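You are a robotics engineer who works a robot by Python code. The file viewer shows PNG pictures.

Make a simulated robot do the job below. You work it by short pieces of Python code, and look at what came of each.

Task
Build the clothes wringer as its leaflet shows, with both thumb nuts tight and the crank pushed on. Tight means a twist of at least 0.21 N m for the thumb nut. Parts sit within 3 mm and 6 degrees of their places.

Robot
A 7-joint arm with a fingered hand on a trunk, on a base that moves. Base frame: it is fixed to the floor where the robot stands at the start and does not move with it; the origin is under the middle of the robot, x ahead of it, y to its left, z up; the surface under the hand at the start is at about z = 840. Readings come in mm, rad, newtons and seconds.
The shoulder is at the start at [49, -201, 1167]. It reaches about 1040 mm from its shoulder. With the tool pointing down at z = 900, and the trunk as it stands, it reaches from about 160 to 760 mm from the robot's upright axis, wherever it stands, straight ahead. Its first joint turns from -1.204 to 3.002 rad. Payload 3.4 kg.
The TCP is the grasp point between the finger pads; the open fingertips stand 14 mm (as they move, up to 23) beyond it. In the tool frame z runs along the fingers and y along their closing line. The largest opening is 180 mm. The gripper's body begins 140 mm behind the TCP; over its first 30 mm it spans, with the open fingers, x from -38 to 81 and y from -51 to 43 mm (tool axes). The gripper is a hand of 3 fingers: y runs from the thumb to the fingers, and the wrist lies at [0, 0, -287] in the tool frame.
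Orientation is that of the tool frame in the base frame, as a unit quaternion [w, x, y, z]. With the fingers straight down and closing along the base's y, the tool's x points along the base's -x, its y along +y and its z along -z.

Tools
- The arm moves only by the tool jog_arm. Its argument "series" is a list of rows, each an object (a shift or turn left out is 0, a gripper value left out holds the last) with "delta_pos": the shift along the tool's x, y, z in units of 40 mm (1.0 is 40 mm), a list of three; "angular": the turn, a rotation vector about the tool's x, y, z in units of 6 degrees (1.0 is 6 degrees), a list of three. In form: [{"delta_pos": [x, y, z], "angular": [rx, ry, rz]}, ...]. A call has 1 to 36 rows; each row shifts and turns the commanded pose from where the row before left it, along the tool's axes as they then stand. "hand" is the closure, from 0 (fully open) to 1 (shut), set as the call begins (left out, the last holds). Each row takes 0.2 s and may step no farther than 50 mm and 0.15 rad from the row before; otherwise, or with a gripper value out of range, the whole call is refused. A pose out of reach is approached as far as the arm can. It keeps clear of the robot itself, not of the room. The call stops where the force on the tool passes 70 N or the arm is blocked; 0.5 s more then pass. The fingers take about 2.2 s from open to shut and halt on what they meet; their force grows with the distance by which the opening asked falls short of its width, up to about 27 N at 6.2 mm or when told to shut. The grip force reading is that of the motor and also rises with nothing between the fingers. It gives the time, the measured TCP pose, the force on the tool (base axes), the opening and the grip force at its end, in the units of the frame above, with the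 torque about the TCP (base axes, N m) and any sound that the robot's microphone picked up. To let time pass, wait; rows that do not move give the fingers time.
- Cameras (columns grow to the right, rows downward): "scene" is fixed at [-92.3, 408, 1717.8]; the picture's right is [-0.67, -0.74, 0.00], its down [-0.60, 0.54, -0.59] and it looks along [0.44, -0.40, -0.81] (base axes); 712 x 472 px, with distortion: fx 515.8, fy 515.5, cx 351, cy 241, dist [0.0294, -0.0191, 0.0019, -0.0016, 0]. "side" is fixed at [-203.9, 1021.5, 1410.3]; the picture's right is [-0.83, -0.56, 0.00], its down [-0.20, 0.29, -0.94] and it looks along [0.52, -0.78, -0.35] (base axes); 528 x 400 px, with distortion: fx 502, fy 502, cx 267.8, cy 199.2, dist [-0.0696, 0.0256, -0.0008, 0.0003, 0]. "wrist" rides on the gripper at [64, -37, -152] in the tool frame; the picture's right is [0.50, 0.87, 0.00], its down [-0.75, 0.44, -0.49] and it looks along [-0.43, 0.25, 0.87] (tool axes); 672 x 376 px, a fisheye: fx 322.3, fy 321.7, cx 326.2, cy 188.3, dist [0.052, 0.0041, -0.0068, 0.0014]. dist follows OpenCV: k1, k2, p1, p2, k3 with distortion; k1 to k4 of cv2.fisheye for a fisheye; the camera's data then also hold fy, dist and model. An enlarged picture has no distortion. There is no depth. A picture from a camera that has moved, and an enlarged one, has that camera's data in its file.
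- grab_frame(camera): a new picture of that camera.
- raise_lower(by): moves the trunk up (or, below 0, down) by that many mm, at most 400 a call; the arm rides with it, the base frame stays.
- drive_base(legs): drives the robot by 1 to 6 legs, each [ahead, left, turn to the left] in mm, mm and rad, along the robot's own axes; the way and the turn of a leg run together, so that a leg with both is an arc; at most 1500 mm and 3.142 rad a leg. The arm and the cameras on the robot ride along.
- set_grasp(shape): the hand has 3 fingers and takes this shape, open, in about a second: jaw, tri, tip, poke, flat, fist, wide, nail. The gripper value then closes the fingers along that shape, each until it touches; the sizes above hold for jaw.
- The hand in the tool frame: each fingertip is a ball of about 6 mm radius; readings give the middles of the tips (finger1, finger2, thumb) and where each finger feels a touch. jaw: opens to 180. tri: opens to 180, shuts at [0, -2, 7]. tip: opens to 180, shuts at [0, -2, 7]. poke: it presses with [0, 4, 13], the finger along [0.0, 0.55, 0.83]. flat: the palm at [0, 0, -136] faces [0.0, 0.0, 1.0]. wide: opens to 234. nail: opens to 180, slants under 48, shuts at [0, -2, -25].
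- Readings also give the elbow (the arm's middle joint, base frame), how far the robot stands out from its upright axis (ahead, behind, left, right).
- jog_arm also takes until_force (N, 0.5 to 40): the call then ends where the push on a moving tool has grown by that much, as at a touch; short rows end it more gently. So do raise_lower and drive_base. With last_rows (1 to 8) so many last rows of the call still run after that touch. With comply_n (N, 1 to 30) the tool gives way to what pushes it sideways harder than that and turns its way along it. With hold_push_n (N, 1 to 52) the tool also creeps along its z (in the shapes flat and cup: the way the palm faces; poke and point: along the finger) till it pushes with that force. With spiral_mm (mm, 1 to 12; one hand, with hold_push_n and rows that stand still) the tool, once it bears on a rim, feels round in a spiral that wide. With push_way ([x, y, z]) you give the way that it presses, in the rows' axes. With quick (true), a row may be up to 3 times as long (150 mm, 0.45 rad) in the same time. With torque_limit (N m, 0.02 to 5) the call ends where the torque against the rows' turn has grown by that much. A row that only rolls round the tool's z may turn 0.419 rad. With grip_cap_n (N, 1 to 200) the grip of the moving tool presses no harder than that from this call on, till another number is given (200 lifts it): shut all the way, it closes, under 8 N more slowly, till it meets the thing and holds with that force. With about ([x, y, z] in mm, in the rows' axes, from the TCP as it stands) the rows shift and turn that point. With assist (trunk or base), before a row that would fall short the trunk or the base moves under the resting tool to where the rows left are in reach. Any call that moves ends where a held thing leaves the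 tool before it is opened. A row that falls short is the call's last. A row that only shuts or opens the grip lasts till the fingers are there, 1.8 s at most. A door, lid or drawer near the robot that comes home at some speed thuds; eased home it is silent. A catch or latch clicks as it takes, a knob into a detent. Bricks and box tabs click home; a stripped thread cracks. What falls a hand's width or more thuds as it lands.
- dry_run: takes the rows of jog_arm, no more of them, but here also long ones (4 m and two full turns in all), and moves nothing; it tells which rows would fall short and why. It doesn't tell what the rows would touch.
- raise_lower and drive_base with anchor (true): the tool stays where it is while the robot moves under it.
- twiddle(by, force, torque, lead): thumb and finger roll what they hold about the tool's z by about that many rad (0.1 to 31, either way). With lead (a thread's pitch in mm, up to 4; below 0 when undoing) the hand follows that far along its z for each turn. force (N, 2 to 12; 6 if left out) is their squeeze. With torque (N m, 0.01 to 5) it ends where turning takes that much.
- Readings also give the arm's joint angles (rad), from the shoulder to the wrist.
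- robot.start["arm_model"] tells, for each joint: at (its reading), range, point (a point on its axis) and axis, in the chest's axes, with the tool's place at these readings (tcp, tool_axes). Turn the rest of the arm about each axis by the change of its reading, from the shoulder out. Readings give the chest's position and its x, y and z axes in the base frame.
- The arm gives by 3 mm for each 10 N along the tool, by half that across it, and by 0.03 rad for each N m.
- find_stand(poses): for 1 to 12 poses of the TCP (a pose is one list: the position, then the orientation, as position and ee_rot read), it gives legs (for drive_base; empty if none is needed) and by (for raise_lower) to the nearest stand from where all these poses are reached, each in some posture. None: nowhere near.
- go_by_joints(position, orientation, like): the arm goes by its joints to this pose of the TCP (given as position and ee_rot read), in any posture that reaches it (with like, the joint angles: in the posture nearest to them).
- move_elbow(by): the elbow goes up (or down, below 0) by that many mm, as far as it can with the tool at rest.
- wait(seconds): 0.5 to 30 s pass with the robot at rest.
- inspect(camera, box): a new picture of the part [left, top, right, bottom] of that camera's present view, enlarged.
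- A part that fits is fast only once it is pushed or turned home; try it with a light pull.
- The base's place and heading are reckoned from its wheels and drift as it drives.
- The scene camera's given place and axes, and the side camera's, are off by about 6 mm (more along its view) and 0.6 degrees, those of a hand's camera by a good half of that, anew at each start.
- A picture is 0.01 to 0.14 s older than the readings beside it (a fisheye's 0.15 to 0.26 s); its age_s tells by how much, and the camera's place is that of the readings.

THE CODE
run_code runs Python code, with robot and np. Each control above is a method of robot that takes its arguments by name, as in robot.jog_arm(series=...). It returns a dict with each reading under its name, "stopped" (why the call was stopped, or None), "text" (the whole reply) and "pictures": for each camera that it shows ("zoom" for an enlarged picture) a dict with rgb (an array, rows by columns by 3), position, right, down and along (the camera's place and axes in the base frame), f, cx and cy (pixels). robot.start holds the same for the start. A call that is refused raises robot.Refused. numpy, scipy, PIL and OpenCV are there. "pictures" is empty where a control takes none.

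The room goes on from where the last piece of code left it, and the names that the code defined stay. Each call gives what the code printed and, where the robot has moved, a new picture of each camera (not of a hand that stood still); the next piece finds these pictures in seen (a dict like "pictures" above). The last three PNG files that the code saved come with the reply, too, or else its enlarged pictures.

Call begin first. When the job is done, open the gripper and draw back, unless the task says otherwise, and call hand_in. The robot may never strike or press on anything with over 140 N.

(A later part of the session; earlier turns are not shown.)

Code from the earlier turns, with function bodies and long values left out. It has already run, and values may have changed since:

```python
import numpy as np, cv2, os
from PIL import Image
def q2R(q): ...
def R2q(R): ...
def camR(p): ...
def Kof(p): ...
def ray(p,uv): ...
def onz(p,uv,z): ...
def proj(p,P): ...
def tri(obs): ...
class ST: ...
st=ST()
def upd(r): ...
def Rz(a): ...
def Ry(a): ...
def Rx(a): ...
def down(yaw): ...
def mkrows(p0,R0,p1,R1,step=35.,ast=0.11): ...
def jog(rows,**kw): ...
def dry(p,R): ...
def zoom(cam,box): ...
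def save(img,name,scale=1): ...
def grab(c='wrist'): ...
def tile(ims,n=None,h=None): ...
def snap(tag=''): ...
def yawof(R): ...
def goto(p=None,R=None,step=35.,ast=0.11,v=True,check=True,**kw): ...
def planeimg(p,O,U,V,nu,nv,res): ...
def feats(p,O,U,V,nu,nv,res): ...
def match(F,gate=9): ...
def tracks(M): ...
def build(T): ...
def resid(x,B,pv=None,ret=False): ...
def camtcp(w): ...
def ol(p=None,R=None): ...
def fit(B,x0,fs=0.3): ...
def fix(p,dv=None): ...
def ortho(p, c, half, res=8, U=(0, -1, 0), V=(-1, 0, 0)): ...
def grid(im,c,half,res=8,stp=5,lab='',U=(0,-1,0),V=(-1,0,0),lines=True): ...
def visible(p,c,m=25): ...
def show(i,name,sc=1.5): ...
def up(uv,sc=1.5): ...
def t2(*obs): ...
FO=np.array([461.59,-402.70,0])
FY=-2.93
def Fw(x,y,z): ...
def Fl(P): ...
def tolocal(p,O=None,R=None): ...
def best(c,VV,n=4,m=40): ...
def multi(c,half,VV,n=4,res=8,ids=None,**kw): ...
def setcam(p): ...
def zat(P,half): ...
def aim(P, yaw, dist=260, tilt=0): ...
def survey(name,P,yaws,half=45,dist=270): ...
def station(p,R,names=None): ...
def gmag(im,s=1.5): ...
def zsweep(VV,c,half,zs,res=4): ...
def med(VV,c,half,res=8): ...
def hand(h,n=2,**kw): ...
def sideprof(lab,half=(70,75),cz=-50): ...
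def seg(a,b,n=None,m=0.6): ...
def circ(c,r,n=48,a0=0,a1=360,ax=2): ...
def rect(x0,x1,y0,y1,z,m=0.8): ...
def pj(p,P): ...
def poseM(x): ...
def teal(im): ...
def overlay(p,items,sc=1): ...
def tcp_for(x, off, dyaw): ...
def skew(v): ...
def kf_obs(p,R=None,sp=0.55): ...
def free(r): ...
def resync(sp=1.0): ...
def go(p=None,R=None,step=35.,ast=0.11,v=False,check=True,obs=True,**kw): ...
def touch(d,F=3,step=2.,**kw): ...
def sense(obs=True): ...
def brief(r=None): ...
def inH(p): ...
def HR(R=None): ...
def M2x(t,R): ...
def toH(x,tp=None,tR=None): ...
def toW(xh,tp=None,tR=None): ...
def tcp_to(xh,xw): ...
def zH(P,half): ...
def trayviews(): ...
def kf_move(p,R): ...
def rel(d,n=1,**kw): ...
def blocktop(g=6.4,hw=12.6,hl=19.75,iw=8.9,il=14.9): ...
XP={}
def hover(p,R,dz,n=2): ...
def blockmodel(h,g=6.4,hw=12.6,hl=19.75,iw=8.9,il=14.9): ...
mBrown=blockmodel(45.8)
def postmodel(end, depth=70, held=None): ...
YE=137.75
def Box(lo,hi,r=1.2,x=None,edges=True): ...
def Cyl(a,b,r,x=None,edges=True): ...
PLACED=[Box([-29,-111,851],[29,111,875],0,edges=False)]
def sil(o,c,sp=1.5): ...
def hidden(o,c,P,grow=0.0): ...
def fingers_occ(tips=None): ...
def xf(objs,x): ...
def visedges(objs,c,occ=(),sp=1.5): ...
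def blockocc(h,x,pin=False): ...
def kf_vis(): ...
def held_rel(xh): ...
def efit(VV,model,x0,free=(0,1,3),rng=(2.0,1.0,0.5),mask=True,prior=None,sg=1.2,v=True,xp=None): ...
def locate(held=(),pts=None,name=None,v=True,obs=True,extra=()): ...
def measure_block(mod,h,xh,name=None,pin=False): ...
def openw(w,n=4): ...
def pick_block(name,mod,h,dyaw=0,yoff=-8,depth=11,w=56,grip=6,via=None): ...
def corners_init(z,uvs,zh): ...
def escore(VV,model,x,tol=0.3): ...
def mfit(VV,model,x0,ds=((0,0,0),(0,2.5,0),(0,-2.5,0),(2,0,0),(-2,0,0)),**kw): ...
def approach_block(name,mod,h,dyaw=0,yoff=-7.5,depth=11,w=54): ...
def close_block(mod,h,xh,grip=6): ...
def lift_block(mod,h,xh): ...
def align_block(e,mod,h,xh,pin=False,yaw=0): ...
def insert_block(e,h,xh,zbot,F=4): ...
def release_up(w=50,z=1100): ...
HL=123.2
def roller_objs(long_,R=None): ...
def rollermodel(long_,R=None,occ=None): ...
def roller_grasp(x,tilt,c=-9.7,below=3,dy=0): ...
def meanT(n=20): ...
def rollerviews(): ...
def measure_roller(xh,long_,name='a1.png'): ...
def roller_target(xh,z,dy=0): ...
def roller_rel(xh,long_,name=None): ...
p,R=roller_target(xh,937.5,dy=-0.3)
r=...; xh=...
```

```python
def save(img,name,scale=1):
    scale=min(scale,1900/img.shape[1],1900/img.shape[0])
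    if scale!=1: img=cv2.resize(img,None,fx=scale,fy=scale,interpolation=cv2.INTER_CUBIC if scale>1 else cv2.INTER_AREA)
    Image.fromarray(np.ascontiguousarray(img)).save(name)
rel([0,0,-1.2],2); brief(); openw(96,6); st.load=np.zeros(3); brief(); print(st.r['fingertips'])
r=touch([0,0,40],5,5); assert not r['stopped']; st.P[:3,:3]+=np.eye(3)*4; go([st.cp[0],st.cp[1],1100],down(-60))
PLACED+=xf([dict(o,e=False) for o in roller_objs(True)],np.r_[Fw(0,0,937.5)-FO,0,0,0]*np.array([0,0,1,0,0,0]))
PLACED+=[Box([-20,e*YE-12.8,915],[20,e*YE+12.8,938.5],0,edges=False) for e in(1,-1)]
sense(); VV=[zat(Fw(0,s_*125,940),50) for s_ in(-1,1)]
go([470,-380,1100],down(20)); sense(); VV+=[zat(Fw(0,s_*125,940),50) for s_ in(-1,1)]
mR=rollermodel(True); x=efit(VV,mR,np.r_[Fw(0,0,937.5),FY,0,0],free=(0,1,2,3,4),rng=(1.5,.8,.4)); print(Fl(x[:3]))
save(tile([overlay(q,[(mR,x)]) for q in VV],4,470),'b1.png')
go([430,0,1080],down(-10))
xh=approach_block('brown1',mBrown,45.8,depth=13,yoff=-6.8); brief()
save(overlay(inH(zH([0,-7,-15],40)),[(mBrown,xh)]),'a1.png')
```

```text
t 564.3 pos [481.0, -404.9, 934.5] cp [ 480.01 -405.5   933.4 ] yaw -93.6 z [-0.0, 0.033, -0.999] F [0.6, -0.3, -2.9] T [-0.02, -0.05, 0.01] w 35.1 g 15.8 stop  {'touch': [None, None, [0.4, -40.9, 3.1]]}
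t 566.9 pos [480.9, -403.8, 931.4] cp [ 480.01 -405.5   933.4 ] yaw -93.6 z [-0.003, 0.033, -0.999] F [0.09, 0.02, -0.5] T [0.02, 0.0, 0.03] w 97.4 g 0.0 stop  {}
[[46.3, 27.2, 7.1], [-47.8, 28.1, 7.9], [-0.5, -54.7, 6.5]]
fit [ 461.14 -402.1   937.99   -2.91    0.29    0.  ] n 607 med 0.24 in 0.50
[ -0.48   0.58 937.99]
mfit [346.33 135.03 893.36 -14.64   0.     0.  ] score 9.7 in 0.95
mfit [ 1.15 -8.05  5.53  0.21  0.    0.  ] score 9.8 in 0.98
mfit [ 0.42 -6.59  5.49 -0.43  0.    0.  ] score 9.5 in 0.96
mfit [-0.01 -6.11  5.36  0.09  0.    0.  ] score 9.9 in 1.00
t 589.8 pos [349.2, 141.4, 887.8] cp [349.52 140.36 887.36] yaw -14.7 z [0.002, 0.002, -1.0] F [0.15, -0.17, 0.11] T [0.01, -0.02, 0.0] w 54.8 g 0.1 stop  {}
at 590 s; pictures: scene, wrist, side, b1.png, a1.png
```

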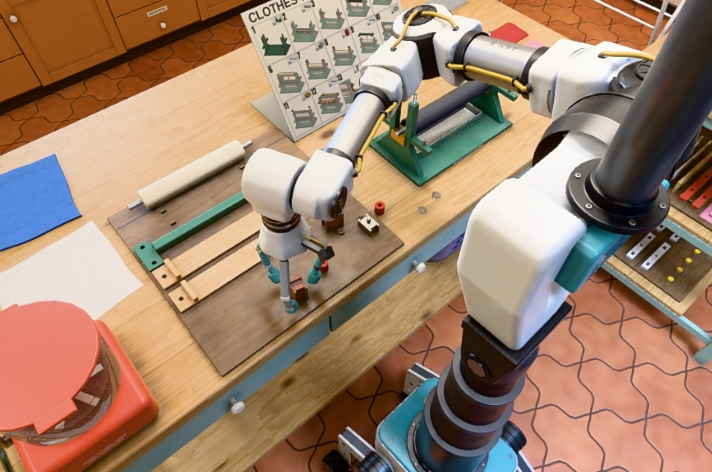

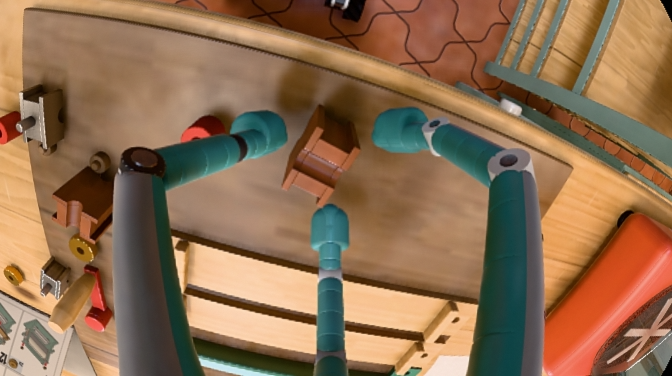

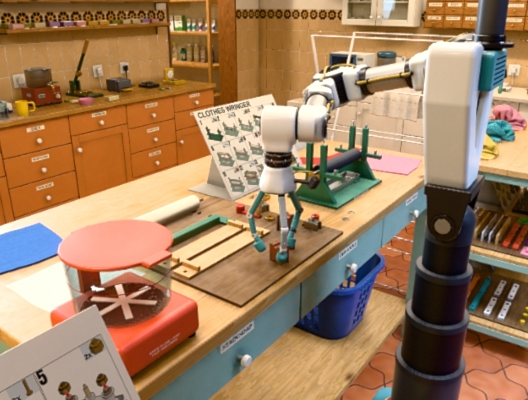

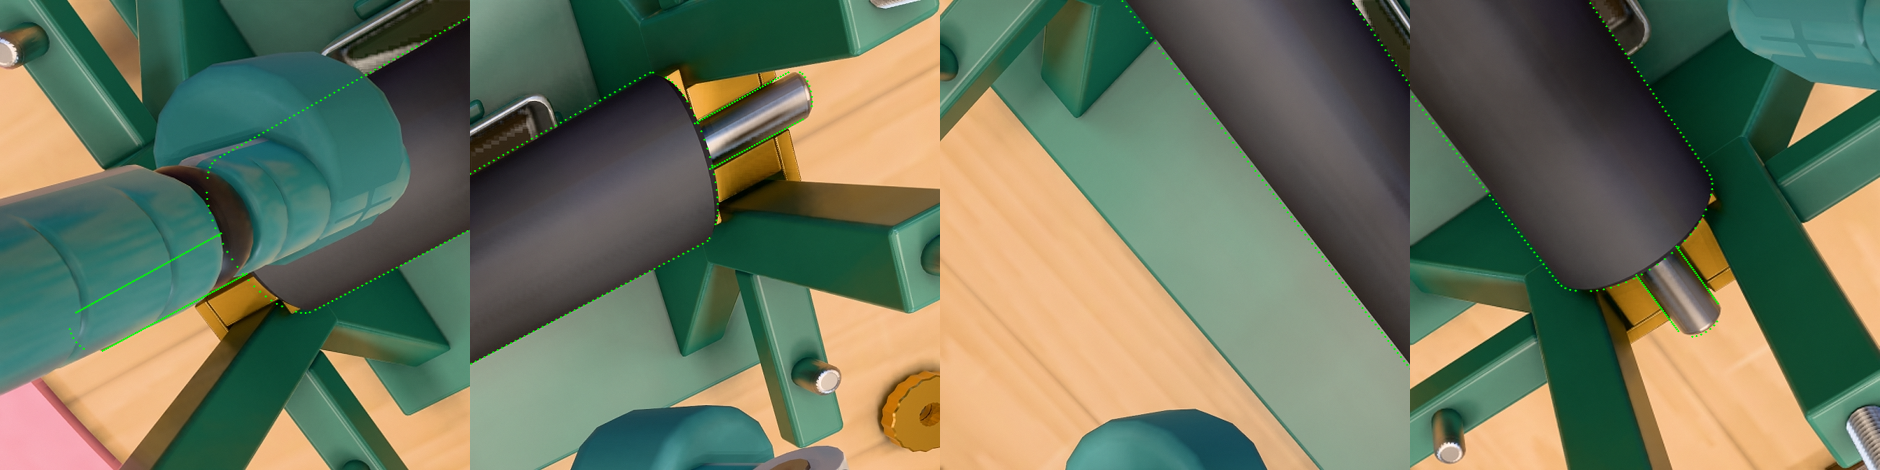

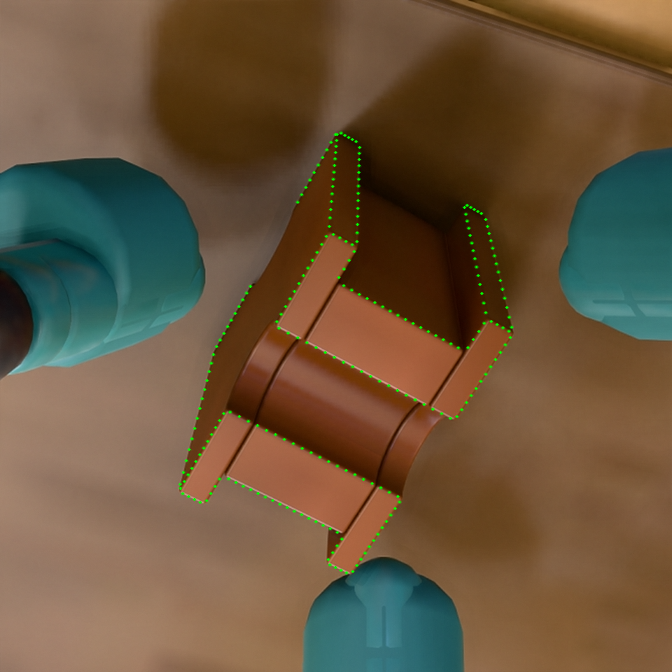

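```python
xh=close_block(mBrown,45.8,xh,grip=5); print(st.r['fingertips'],st.r['robot x, y, heading'])
```

```text
[[20.0, 10.7, 5.7], [-18.7, 10.8, 7.1], [0.0, -24.9, 7.4]] [[19.4, 6.4, 5.8], [-19.4, 5.8, 5.7], [0.3, -20.5, 6.8]]
t 594.5 pos [349.2, 141.5, 887.8] cp [349.52 140.36 887.36] yaw -14.7 z [0.0, 0.002, -1.0] F [-0.1, -0.21, -0.41] T [-0.01, 0.02, -0.01] w 33.8 g 4.4 stop  {'touch': [[17.5, 6.5, 6.8], [-16.9, 4.6, 5.6], [-0.5, -18.8, 6.9]]}
mfit [ 0.12 -7.08  5.36 -0.81 -0.18  0.  ] score 9.6 in 1.00
[[17.7, 9.7, 7.2], [-16.1, 10.1, 7.1], [-0.2, -23.8, 7.1]] [-1.5, -2.5, 0.001]
at 595 s; pictures: scene, wrist, side, a1.png
```

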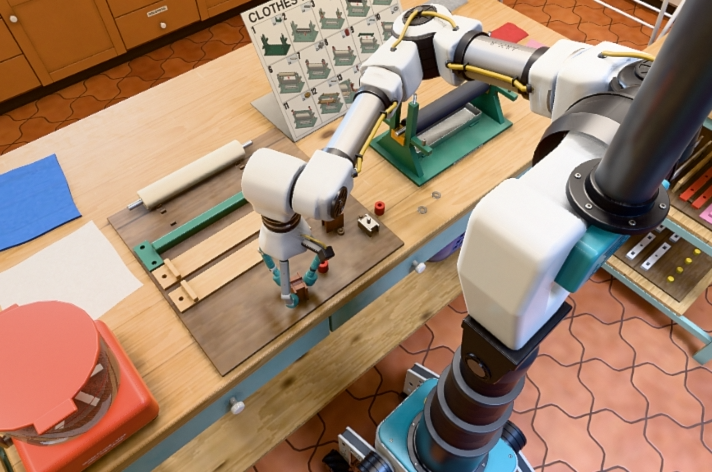

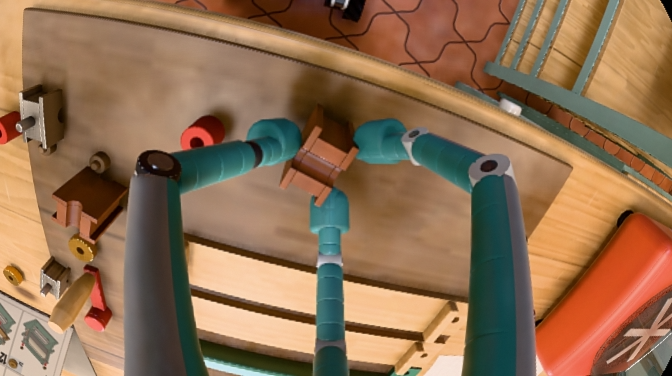

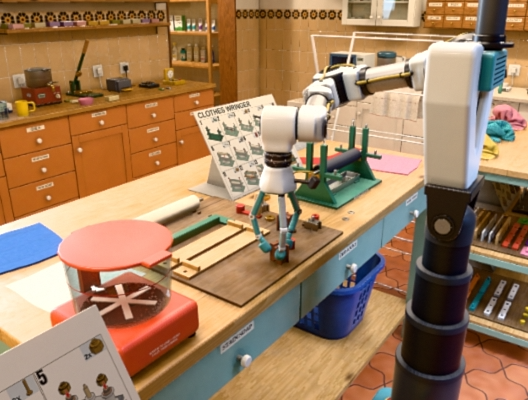

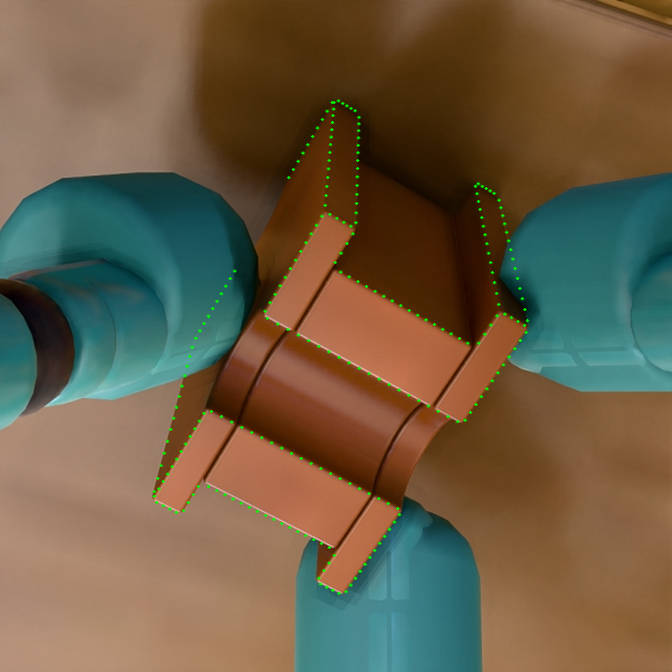

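```python
hand(1,2,grip_cap_n=6)
xh=lift_block(mBrown,45.8,xh)
xh=align_block(1,mBrown,45.8,xh); brief()
```

```text
t 597.7 pos [349.2, 141.5, 946.7] cp [349.21 141.33 946.43] yaw -14.7 z [0.002, 0.002, -1.0] F [0.33, 0.16, -0.25] T [-0.01, 0.03, 0.01] w 34.0 g 6.0 stop  {'touch': [[18.0, 5.3, 6.2], [-17.3, 4.6, 5.6], [-0.2, -21.2, 6.8]]}
fit [ 0.05 -7.65  5.33 -0.08  0.78 -0.35] n 205 med 0.05 in 0.98
fit [ 0.4  -7.19  5.32  0.12  0.22 -0.11] n 205 med 0.06 in 0.99
fit [-0.11 -0.14  0.2   0.04 -0.05 -0.06] n 704 med 0.16 in 0.72
rel [   0.56  138.67 1102.09    0.27   -0.5     0.38] bottom [   0.26  138.26 1056.29]
fit [ 0.4  -7.18  5.3   0.08  0.07  0.12] n 205 med 0.05 in 0.97
fit [-0.31  0.09  0.16  0.02 -0.08 -0.03] n 652 med 0.12 in 0.65
rel [  -0.39  137.01 1080.27   -0.23   -0.12    0.29] bottom [  -0.63  136.91 1034.47]
fit [ 0.41 -7.17  5.29  0.09  0.07  0.16] n 204 med 0.05 in 0.98
fit [-0.59  0.14  0.24  0.07 -0.09 -0.07] n 662 med 0.15 in 0.82
rel [  -0.03  137.86 1079.31   -0.23   -0.11    0.42] bottom [  -0.37  137.78 1033.51]
fit [ 0.4  -7.18  5.28  0.13  0.04  0.38] n 207 med 0.05 in 0.95
fit [-0.83  0.53  0.24  0.05 -0.07 -0.04] n 656 med 0.11 in 0.81
rel [   0.43  137.43 1078.4    -0.19   -0.14    0.6 ] bottom [  -0.05  137.33 1032.6 ]
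t 610.0 pos [468.6, -257.7, 1074.1] cp [ 469.01 -258.26 1073.26] yaw -3.2 z [-0.004, -0.004, -1.0] F [-0.09, 0.14, -0.25] T [-0.04, -0.01, 0.0] w 34.8 g 6.0 stop  {'touch': [[16.8, 4.5, 6.0], [-17.7, 5.0, 6.6], [0.3, -19.6, 7.4]]}
at 610 s; pictures: scene, wrist, side, a1.png
```

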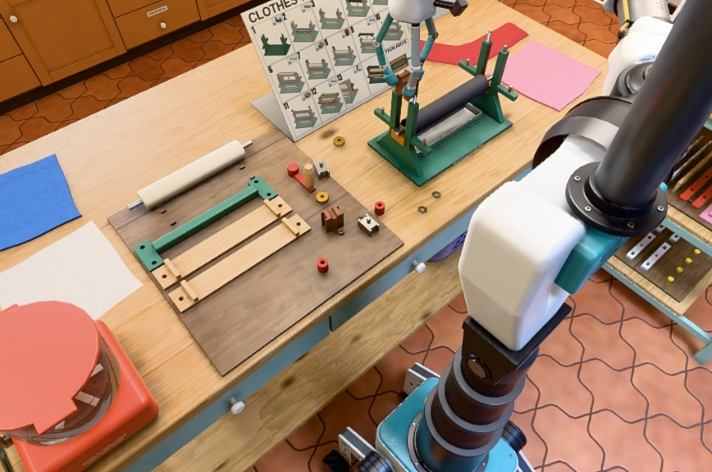

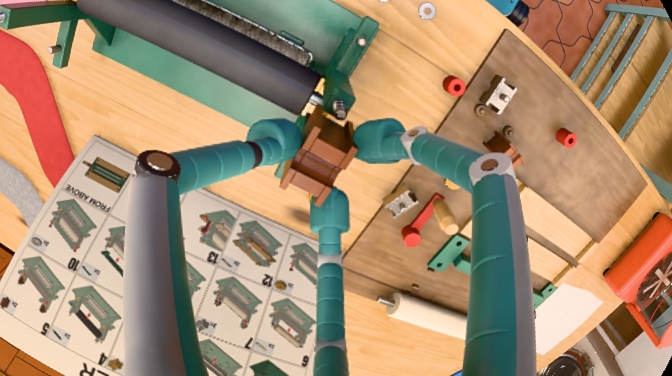

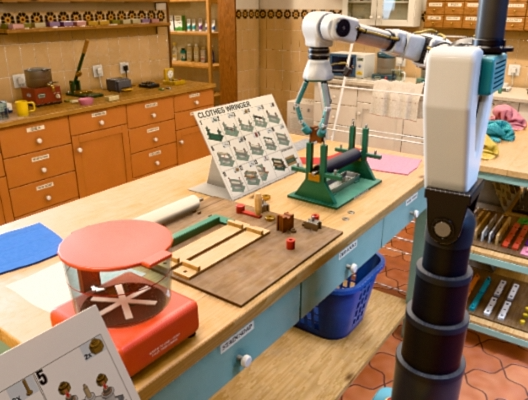

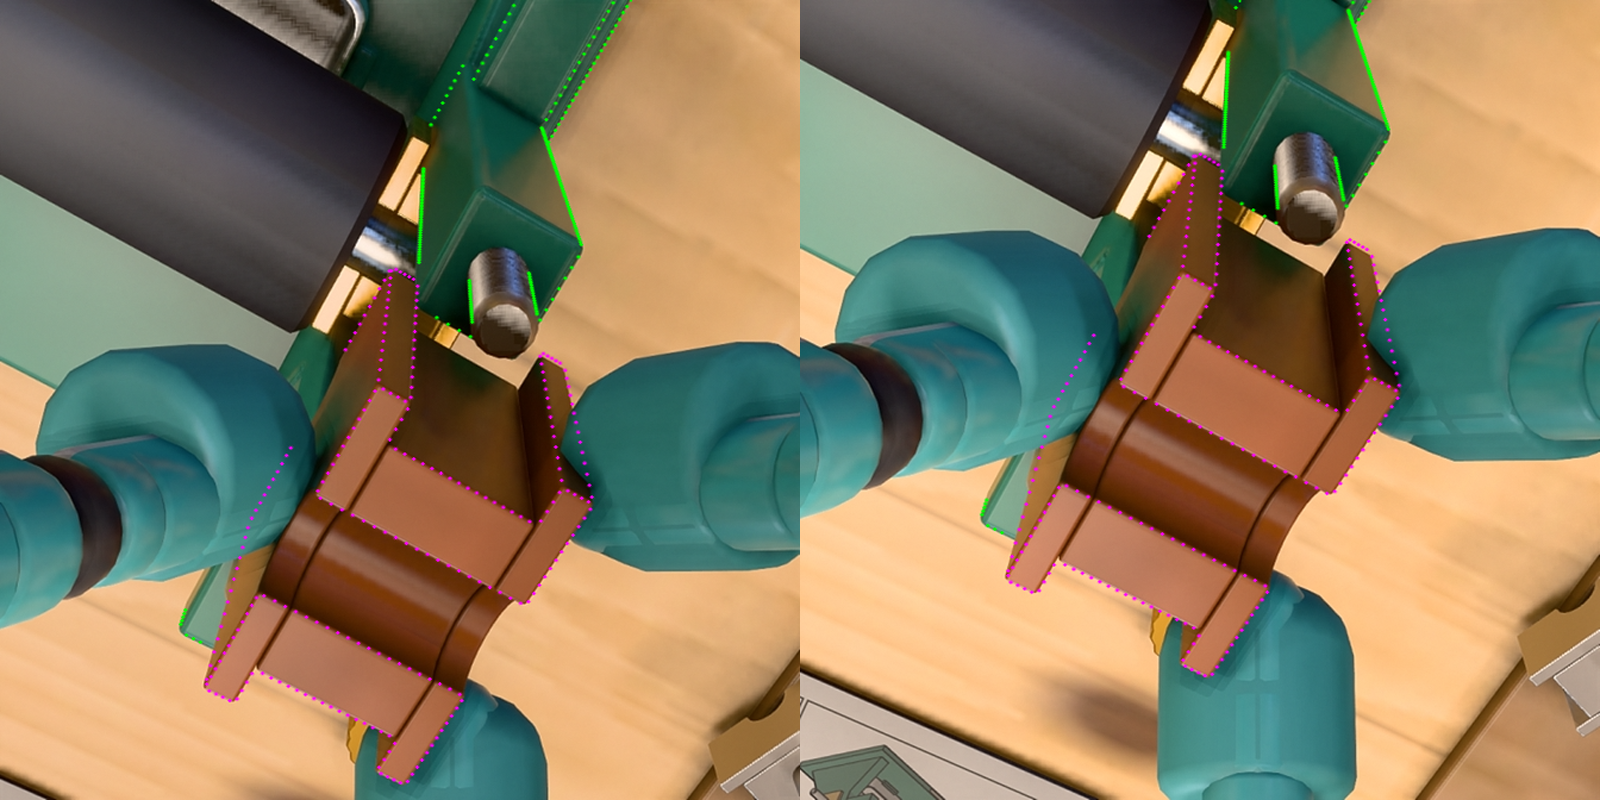

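```python
rel([0,0.4,0])
ok=insert_block(1,45.8,xh,937.6)
def lookL(name='b1.png',dz=0):
    save(tile([zH([0,-7,-10],45)['rgb'],zoom('scene',[372,90+dz,432,150+dz])['rgb'],zoom('side',[288,135+dz,343,190+dz])['rgb']],3,500),name)
lookL()
```

```text
t 613.6 pos [468.7, -257.4, 1060.2] cp [ 469.01 -257.86 1060.26] yaw -3.2 z [-0.004, -0.004, -1.0] F [0.2, -0.6, 0.1] T [-0.01, -0.03, 0.02] w 34.9 g 5.8 stop  {'touch': [[17.4, 5.1, 5.9], [-17.0, 5.0, 5.7], [0.1, -19.4, 7.1]]}
seat tcp [ 468.65 -257.95  978.11]
t 615.8 pos [469.2, -257.5, 1025.6] cp [ 468.65 -257.95 1025.26] yaw -3.2 z [-0.004, -0.004, -1.0] F [0.6, 0.2, 0.3] T [-0.03, 0.01, -0.03] w 34.9 g 6.1 stop  {'touch': [[18.2, 4.6, 6.3], [-16.3, 4.9, 5.9], [0.7, -20.4, 6.7]]}
t 618.0 pos [469.9, -257.2, 990.3] cp [ 468.65 -257.95  990.36] yaw -3.2 z [-0.004, -0.004, -1.0] F [-0.6, -0.2, -0.2] T [-0.05, 0.02, 0.01] w 34.9 g 5.8 stop  {'touch': [[17.1, 5.4, 5.6], [-17.3, 4.6, 5.7], [-0.2, -20.0, 7.0]]}
t 618.9 pos [468.8, -257.7, 982.1] cp [ 468.65 -257.95  983.11] yaw -3.2 z [-0.004, -0.004, -1.0] F [-0.3, 0.5, -0.3] T [0.03, 0.01, 0.02] w 34.9 g 5.8 stop  {'touch': [[17.6, 4.9, 5.5], [-16.8, 5.3, 6.1], [-0.3, -20.5, 7.2]]}
t 621.1 pos [468.6, -256.8, 974.2] cp [ 468.69 -257.88  972.84] yaw -3.2 z [-0.002, -0.006, -1.0] F [0.3, 0.58, 3.39] T [-0.03, 0.03, 0.01] w 33.6 g 6.1 stop  {'touch': [[13.8, 5.5, 5.3], [-14.0, 5.9, 5.5], [0.1, -20.2, 7.4]]}
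height vs seat -3.1646604944492083
at 621 s; pictures: scene, wrist, side, b1.png
```

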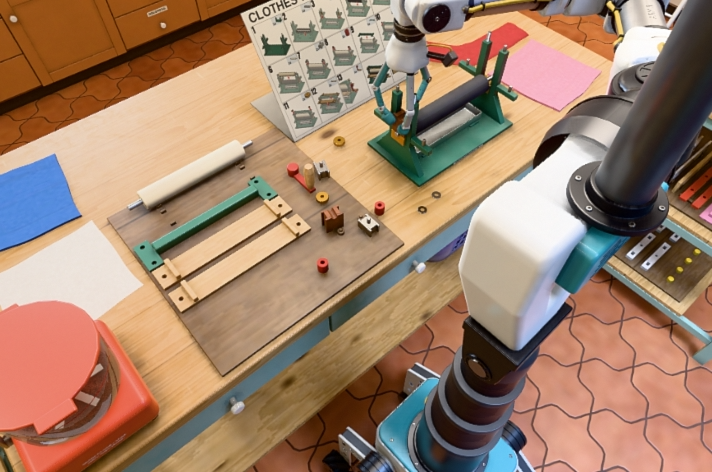

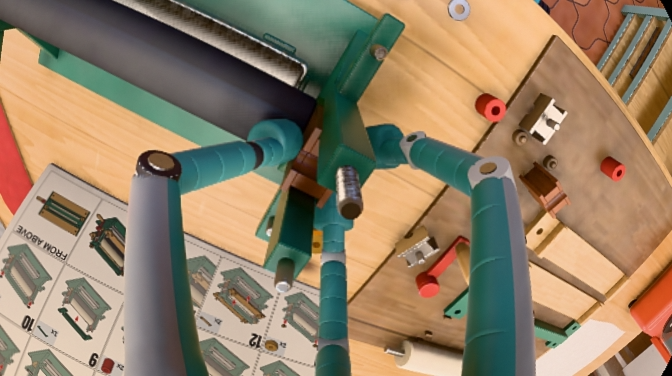

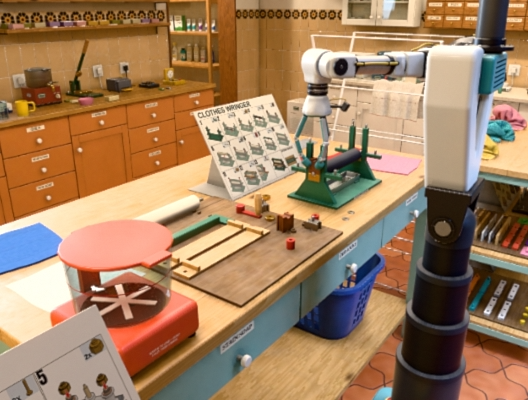

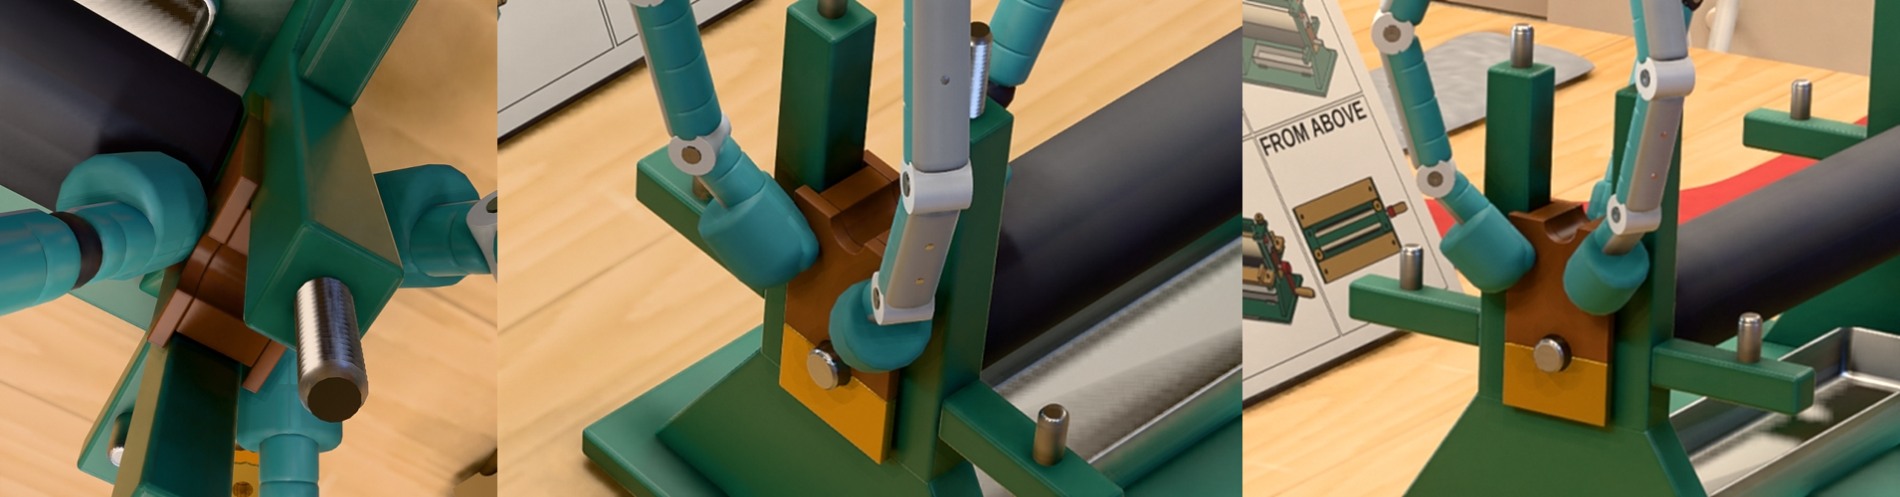

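```python
release_up(); PLACED.append(Box([-20,YE-12.8,938],[20,YE+12.8,984],0,edges=False))
go([440,-60,1080],down(40))
xh=approach_block('brown2',mBrown,45.8,depth=13,yoff=-6.8); xh=close_block(mBrown,45.8,xh,grip=5); print(st.r['fingertips'])
```

```text
mfit [427.82 -21.39 893.58  74.68   0.     0.  ] score 10.4 in 0.96
mfit [-0.72 -6.44  5.61 -0.21  0.    0.  ] score 9.7 in 1.00
mfit [-0.45 -6.19  5.68  0.32  0.    0.  ] score 10.2 in 1.00
mfit [ 0.21 -7.    5.78 -0.18  0.    0.  ] score 9.9 in 1.00
[[18.9, 11.3, 6.5], [-18.0, 10.6, 6.3], [0.2, -21.2, 7.1]] [[16.7, 6.5, 6.3], None, [2.1, -15.9, 6.5]]
t 644.3 pos [421.0, -20.1, 886.8] cp [420.23 -20.48 887.58] yaw 74.9 z [-0.001, 0.002, -1.0] F [0.35, 0.1, -0.29] T [-0.01, 0.01, 0.02] w 28.5 g 3.2 stop  {'touch': [[15.7, 6.8, 7.4], None, [1.9, -14.9, 6.9]]}
mfit [ 0.65 -6.06  5.78 -1.44  0.34  0.  ] score 3.6 in 0.64
[[17.5, 11.4, 8.0], [-13.7, 8.1, 6.4], [0.3, -20.4, 7.1]]
at 644 s; pictures: scene, wrist, side, a1.png
```

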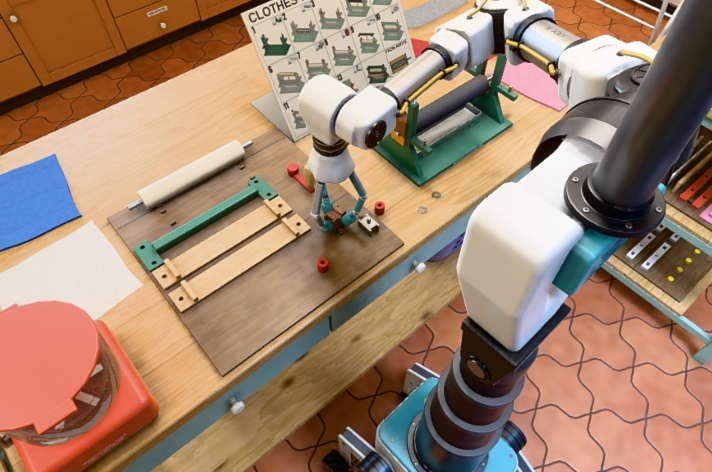

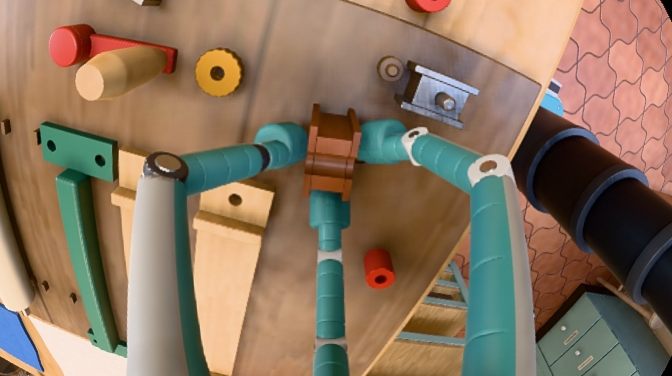

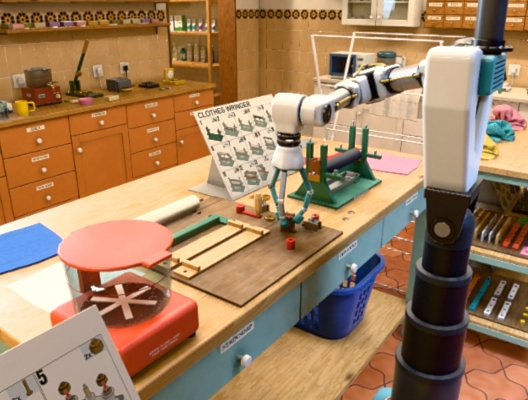

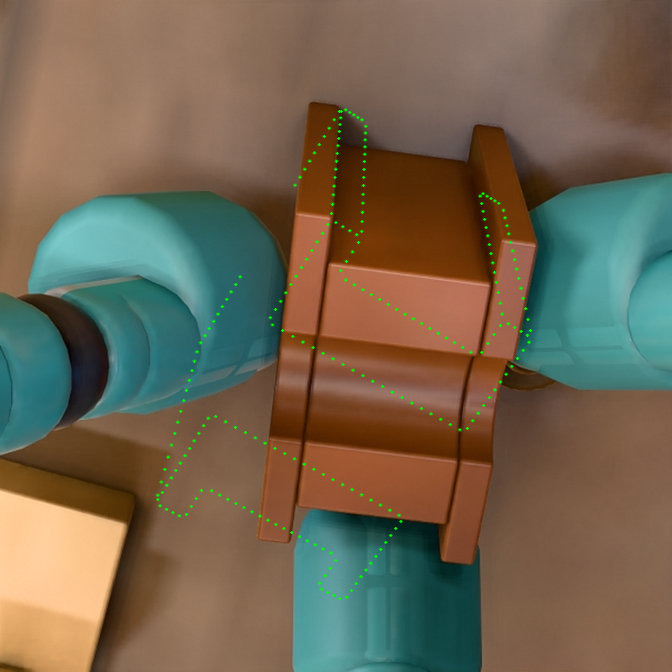

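```python
hand(1,8,grip_cap_n=6); sense(obs=False); brief()
z=inH(zH([0,-3,-12],40))
xh=mfit([z],mBrown,[-5,0,5.8,25,0,0],ds=[(a,b,c) for a in(-3,0,3) for b in(-2,1) for c in(0,)],free=range(6),rng=(2,1,0.4),prior=[3,3,.3,4,3,3])
save(overlay(z,[(mBrown,xh)]),'a1.png')
```

```text
t 646.5 pos [421.0, -20.2, 886.8] cp [420.23 -20.48 887.58] yaw 74.9 z [-0.001, 0.002, -1.0] F [0.28, 0.14, -0.01] T [0.04, -0.05, 0.02] w 28.5 g 2.9 stop  {'touch': [[16.4, 7.2, 7.0], None, [1.9, -15.4, 7.1]]}
mfit [-4.79 -2.59  5.9  22.23 -0.07 -0.19] score 11.1 in 0.99
at 647 s; pictures: scene, wrist, side, a1.png
```

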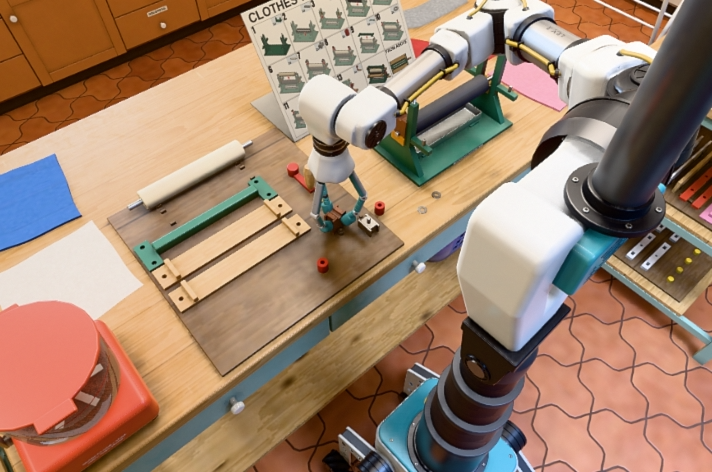

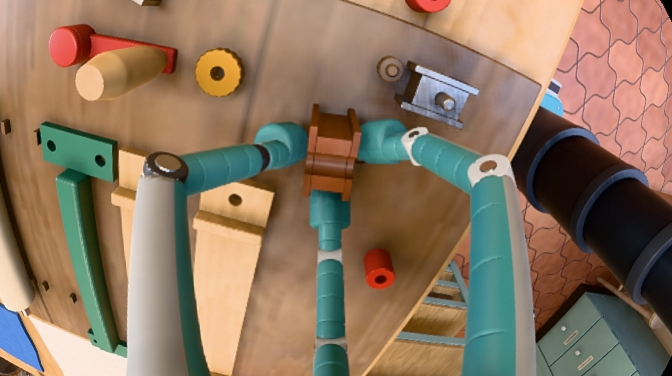

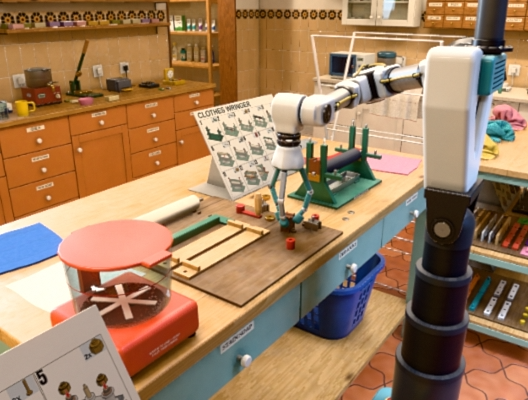

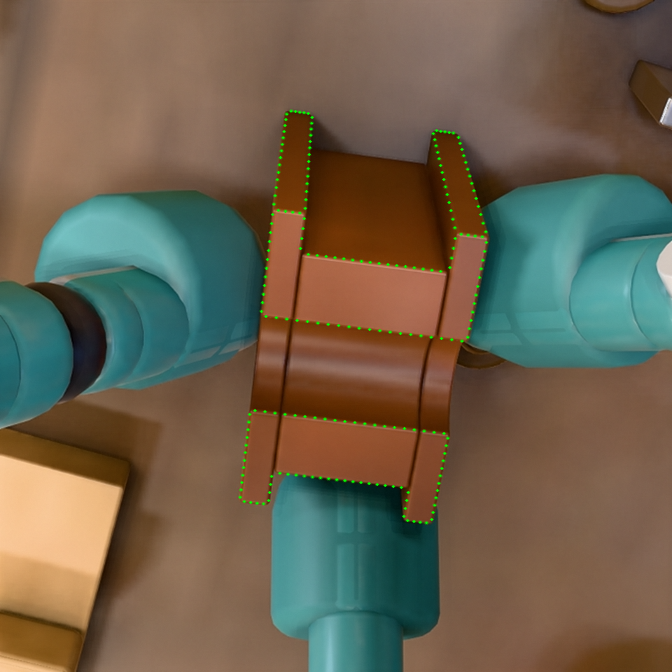

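```python
go(st.cp+[0,0,8],step=4); go(st.cp+[0,0,45],step=15); sense(); brief()
z=inH(zH([0,-3,-12],40)); xh=mfit([z],mBrown,xh,ds=[(0,0,0),(-2,0,0),(-3,0,3),(0,2,0)],free=range(6),rng=(2,1,0.4),prior=[3,3,.3,4,3,3]); assert st.q>0.85
p,R=tcp_to(xh,[400,170,893.4,0,0,0]); print(p,yawof(R),R[:,2])
go([p[0],p[1],945],R,step=20); go(p+[0,0,8],R,step=15)
r=touch([0,0,-14],2.0,1); brief()
openw(56); go(st.cp+[0,0,35],step=10); sense()
zz=zat([400,170,880],40)
XP['brown2']=mfit([zz],mBrown,[400,170,893.4,0,0,0],ds=[(0,0,0),(0,3,0),(0,-3,0),(3,0,0),(-3,0,0),(0,0,4),(0,0,-4)],rng=(2,1,0.4))
save(overlay(zz,[(mBrown,XP['brown2'])]),'a1.png')
```

```text
t 648.9 pos [421.6, -21.0, 940.7] cp [421.62 -20.96 940.22] yaw 74.9 z [-0.0, -0.003, -1.0] F [-0.02, -0.1, -0.68] T [0.0, 0.01, 0.01] w 28.6 g 2.5 stop  {'touch': [[15.6, 5.4, 7.6], None, [1.8, -15.8, 6.5]]}
mfit [-4.84 -2.28  5.95 23.39 -0.64  1.38] score 11.3 in 0.99
[405.49 170.23 887.58] -23.375734029117087 [ 0.02  0.01 -1.  ]
t 656.6 pos [405.6, 168.7, 886.4] cp [404.98 169.38 886.4 ] yaw -23.3 z [0.022, 0.01, -1.0] F [-0.6, -0.5, 0.7] T [-0.01, -0.03, 0.01] w 27.1 g 3.0 stop stopped in row 12: the force on the tool changed by as much  {'touch': [[15.5, 5.2, 6.5], None, [2.4, -16.1, 7.0]]}
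mfit [399.02 168.74 893.4    1.02   0.     0.  ] score 9.6 in 0.94
at 660 s; pictures: scene, wrist, side, a1.png
```

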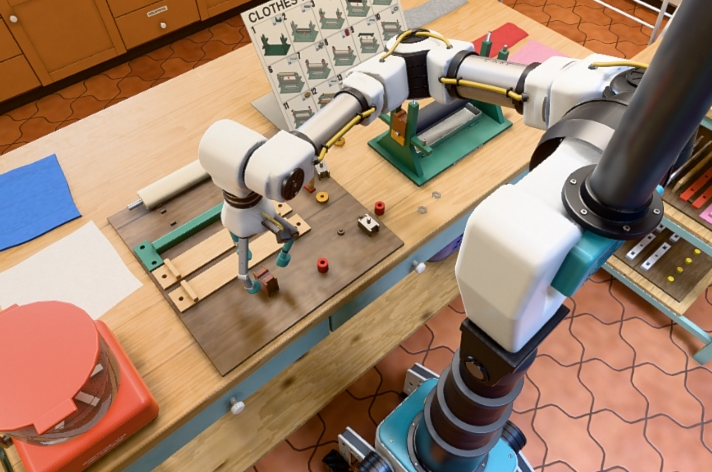

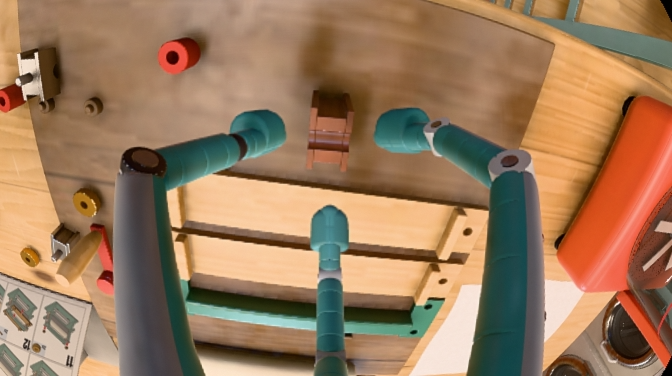

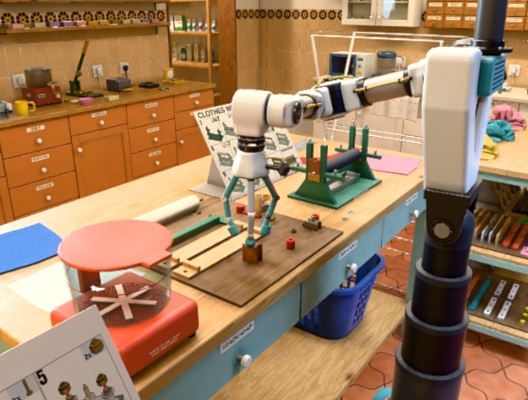

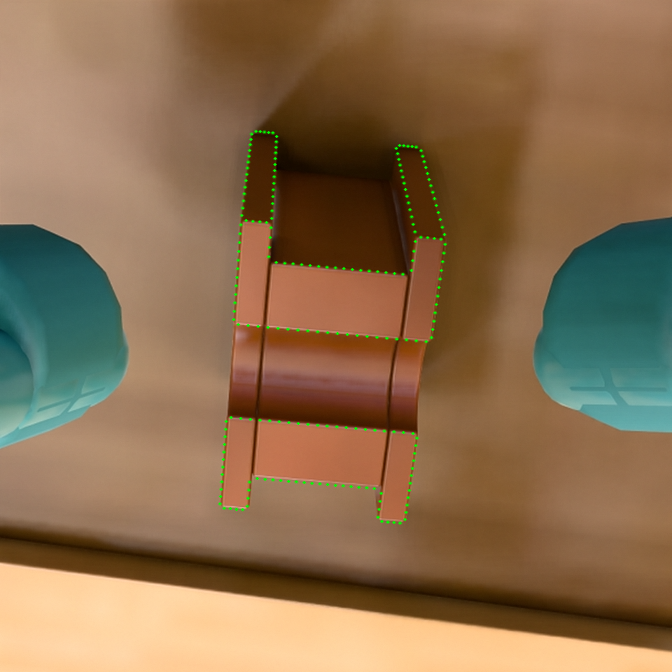

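```python
def approach_block(name,mod,h,dyaw=0,yoff=-6.3,xoff=0.3,depth=11,w=54):
    x=XP[name].copy(); x[3]+=dyaw; openw(w)
    p,R=tcp_for(x,[0,yoff,7-depth],0)
    go([p[0],p[1],max(st.cp[2],p[2]+depth+30)],R); go(p+[0,0,depth+24],R); sense()
    x=mfit([zat(x[:3],36)],mod,x,rng=(1.5,0.8,0.4))
    p,R=tcp_for(x,[-xoff,yoff,7-depth],0); p[:2]+=(st.cp-st.fp)[:2]
    go(p+[0,0,depth+10],R,obs=False); r=touch(p-st.cp,3,3); assert not r['stopped'],r['text']
    xh=np.array([0,yoff,depth-7,0,0,0.])
    for it in range(7):
        sense(obs=False); z=inH(zH([0,-7,xh[2]-h/2+3],36)); xh[2]=toH(x)[2] if it==0 else xh[2]
        xh=mfit([z],mod,xh,free=(0,1,2,3),rng=(1.2,0.6,0.3),prior=[3,3,.3,3])
        e=np.array([xh[0]-xoff,xh[1]-yoff,0])
        if abs(e[0])<0.3 and abs(e[1])<0.35 and abs(xh[3])<0.7: break
        go(st.cp+HR()@e*0.8,Rz(xh[3] if abs(xh[3])>0.5 else 0)@st.cR,obs=False); xh[:2]=[xoff,yoff]; xh[3]=0
    return xh
xh=approach_block('brown2',mBrown,45.8,depth=13); xh=close_block(mBrown,45.8,xh,grip=5); print(st.r['fingertips'])
```

```text
mfit [399.75 169.45 893.4    1.16   0.     0.  ] score 9.6 in 0.98
mfit [ 0.9  -5.57  5.1   0.32  0.    0.  ] score 10.2 in 0.98
mfit [ 0.73 -6.77  4.85  0.32  0.    0.  ] score 9.9 in 0.98
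mfit [ 0.51 -6.32  4.77  0.28  0.    0.  ] score 10.3 in 0.99
[[20.6, 12.2, 6.8], [-20.9, 11.4, 7.0], [-0.6, -24.6, 7.2]] [None, None, [-0.1, -19.0, 7.1]]
t 673.2 pos [400.6, 175.7, 888.7] cp [399.8  175.52 887.4 ] yaw 0.8 z [-0.002, -0.002, -1.0] F [0.22, -0.39, 0.19] T [-0.02, -0.03, -0.01] w 29.4 g 5.1 stop  {'touch': [[10.8, 4.9, 6.0], [-9.6, 4.7, 5.8], [0.2, -21.3, 6.8]]}
mfit [ 0.08 -8.1   4.77  0.07  1.42  0.  ] score 9.4 in 0.94
[[10.5, 8.7, 6.4], [-9.6, 8.6, 5.4], [-0.6, -24.6, 7.2]]
at 673 s; pictures: scene, wrist, side, a1.png
```

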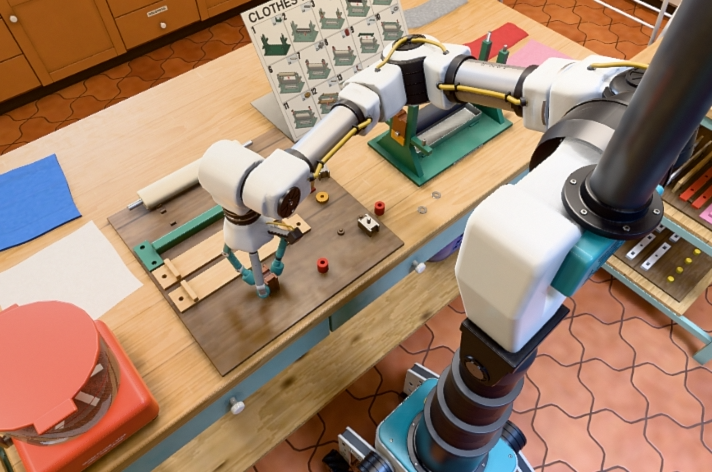

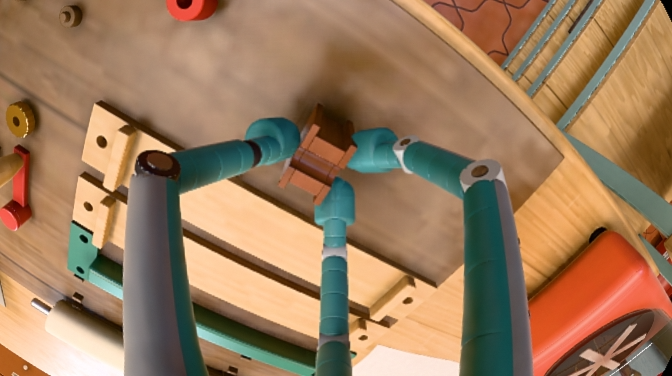

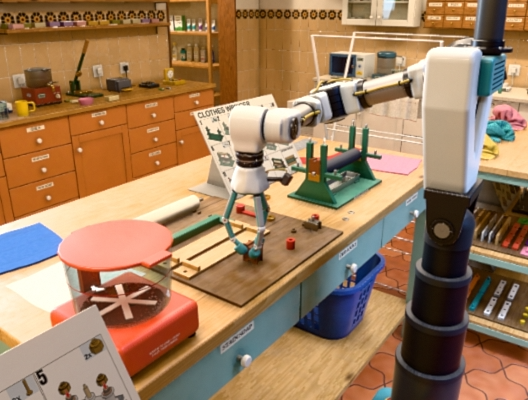

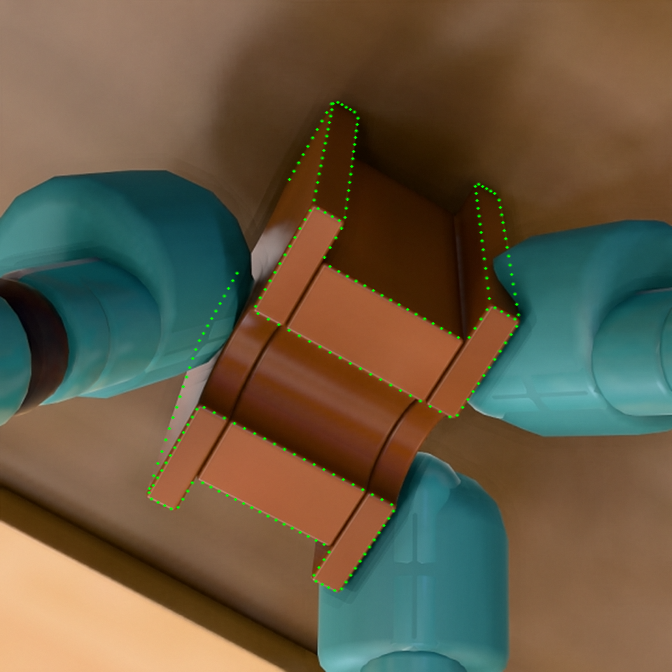

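```python
xh=lift_block(mBrown,45.8,xh)
xh=align_block(-1,mBrown,45.8,xh); brief()
```

```text
t 675.7 pos [400.8, 174.9, 947.1] cp [400.07 174.99 946.88] yaw 1.3 z [-0.002, 0.002, -1.0] F [-0.19, -0.04, -0.52] T [-0.01, 0.04, 0.01] w 29.4 g 5.3 stop  {'touch': [[10.9, 5.1, 6.0], [-9.5, 4.6, 5.8], [-0.5, -21.5, 6.9]]}
fit [ 0.03 -8.25  4.74 -0.03  1.89 -0.26] n 208 med 0.06 in 0.98
fit [ 0.42 -8.38  4.74 -0.14  2.17 -0.29] n 210 med 0.06 in 0.98
fit [-1.11 -0.62  0.05 -0.14 -0.04 -0.06] n 772 med 0.27 in 0.48
rel [  -0.53 -137.42 1102.28   -0.08    0.28    0.02] bottom [  -0.54 -137.2  1056.48]
fit [ 0.41 -8.4   4.74 -0.17  2.21 -0.21] n 210 med 0.07 in 0.96
fit [-0.47 -0.16  0.26 -0.12  0.09 -0.05] n 896 med 0.20 in 0.63
rel [  -0.1  -137.49 1079.75    0.28    0.     -0.16] bottom [   0.03 -137.49 1033.95]
t 688.5 pos [453.7, -531.8, 1074.7] cp [ 454.4  -531.8  1075.02] yaw -2.6 z [-0.003, -0.038, -0.999] F [0.4, -0.11, -0.32] T [0.0, -0.02, 0.0] w 29.3 g 4.0 stop  {'touch': [[10.2, 4.1, 6.0], [-9.9, 4.3, 6.1], [-0.1, -20.8, 7.1]]}
at 689 s; pictures: scene, wrist, side, a1.png
```

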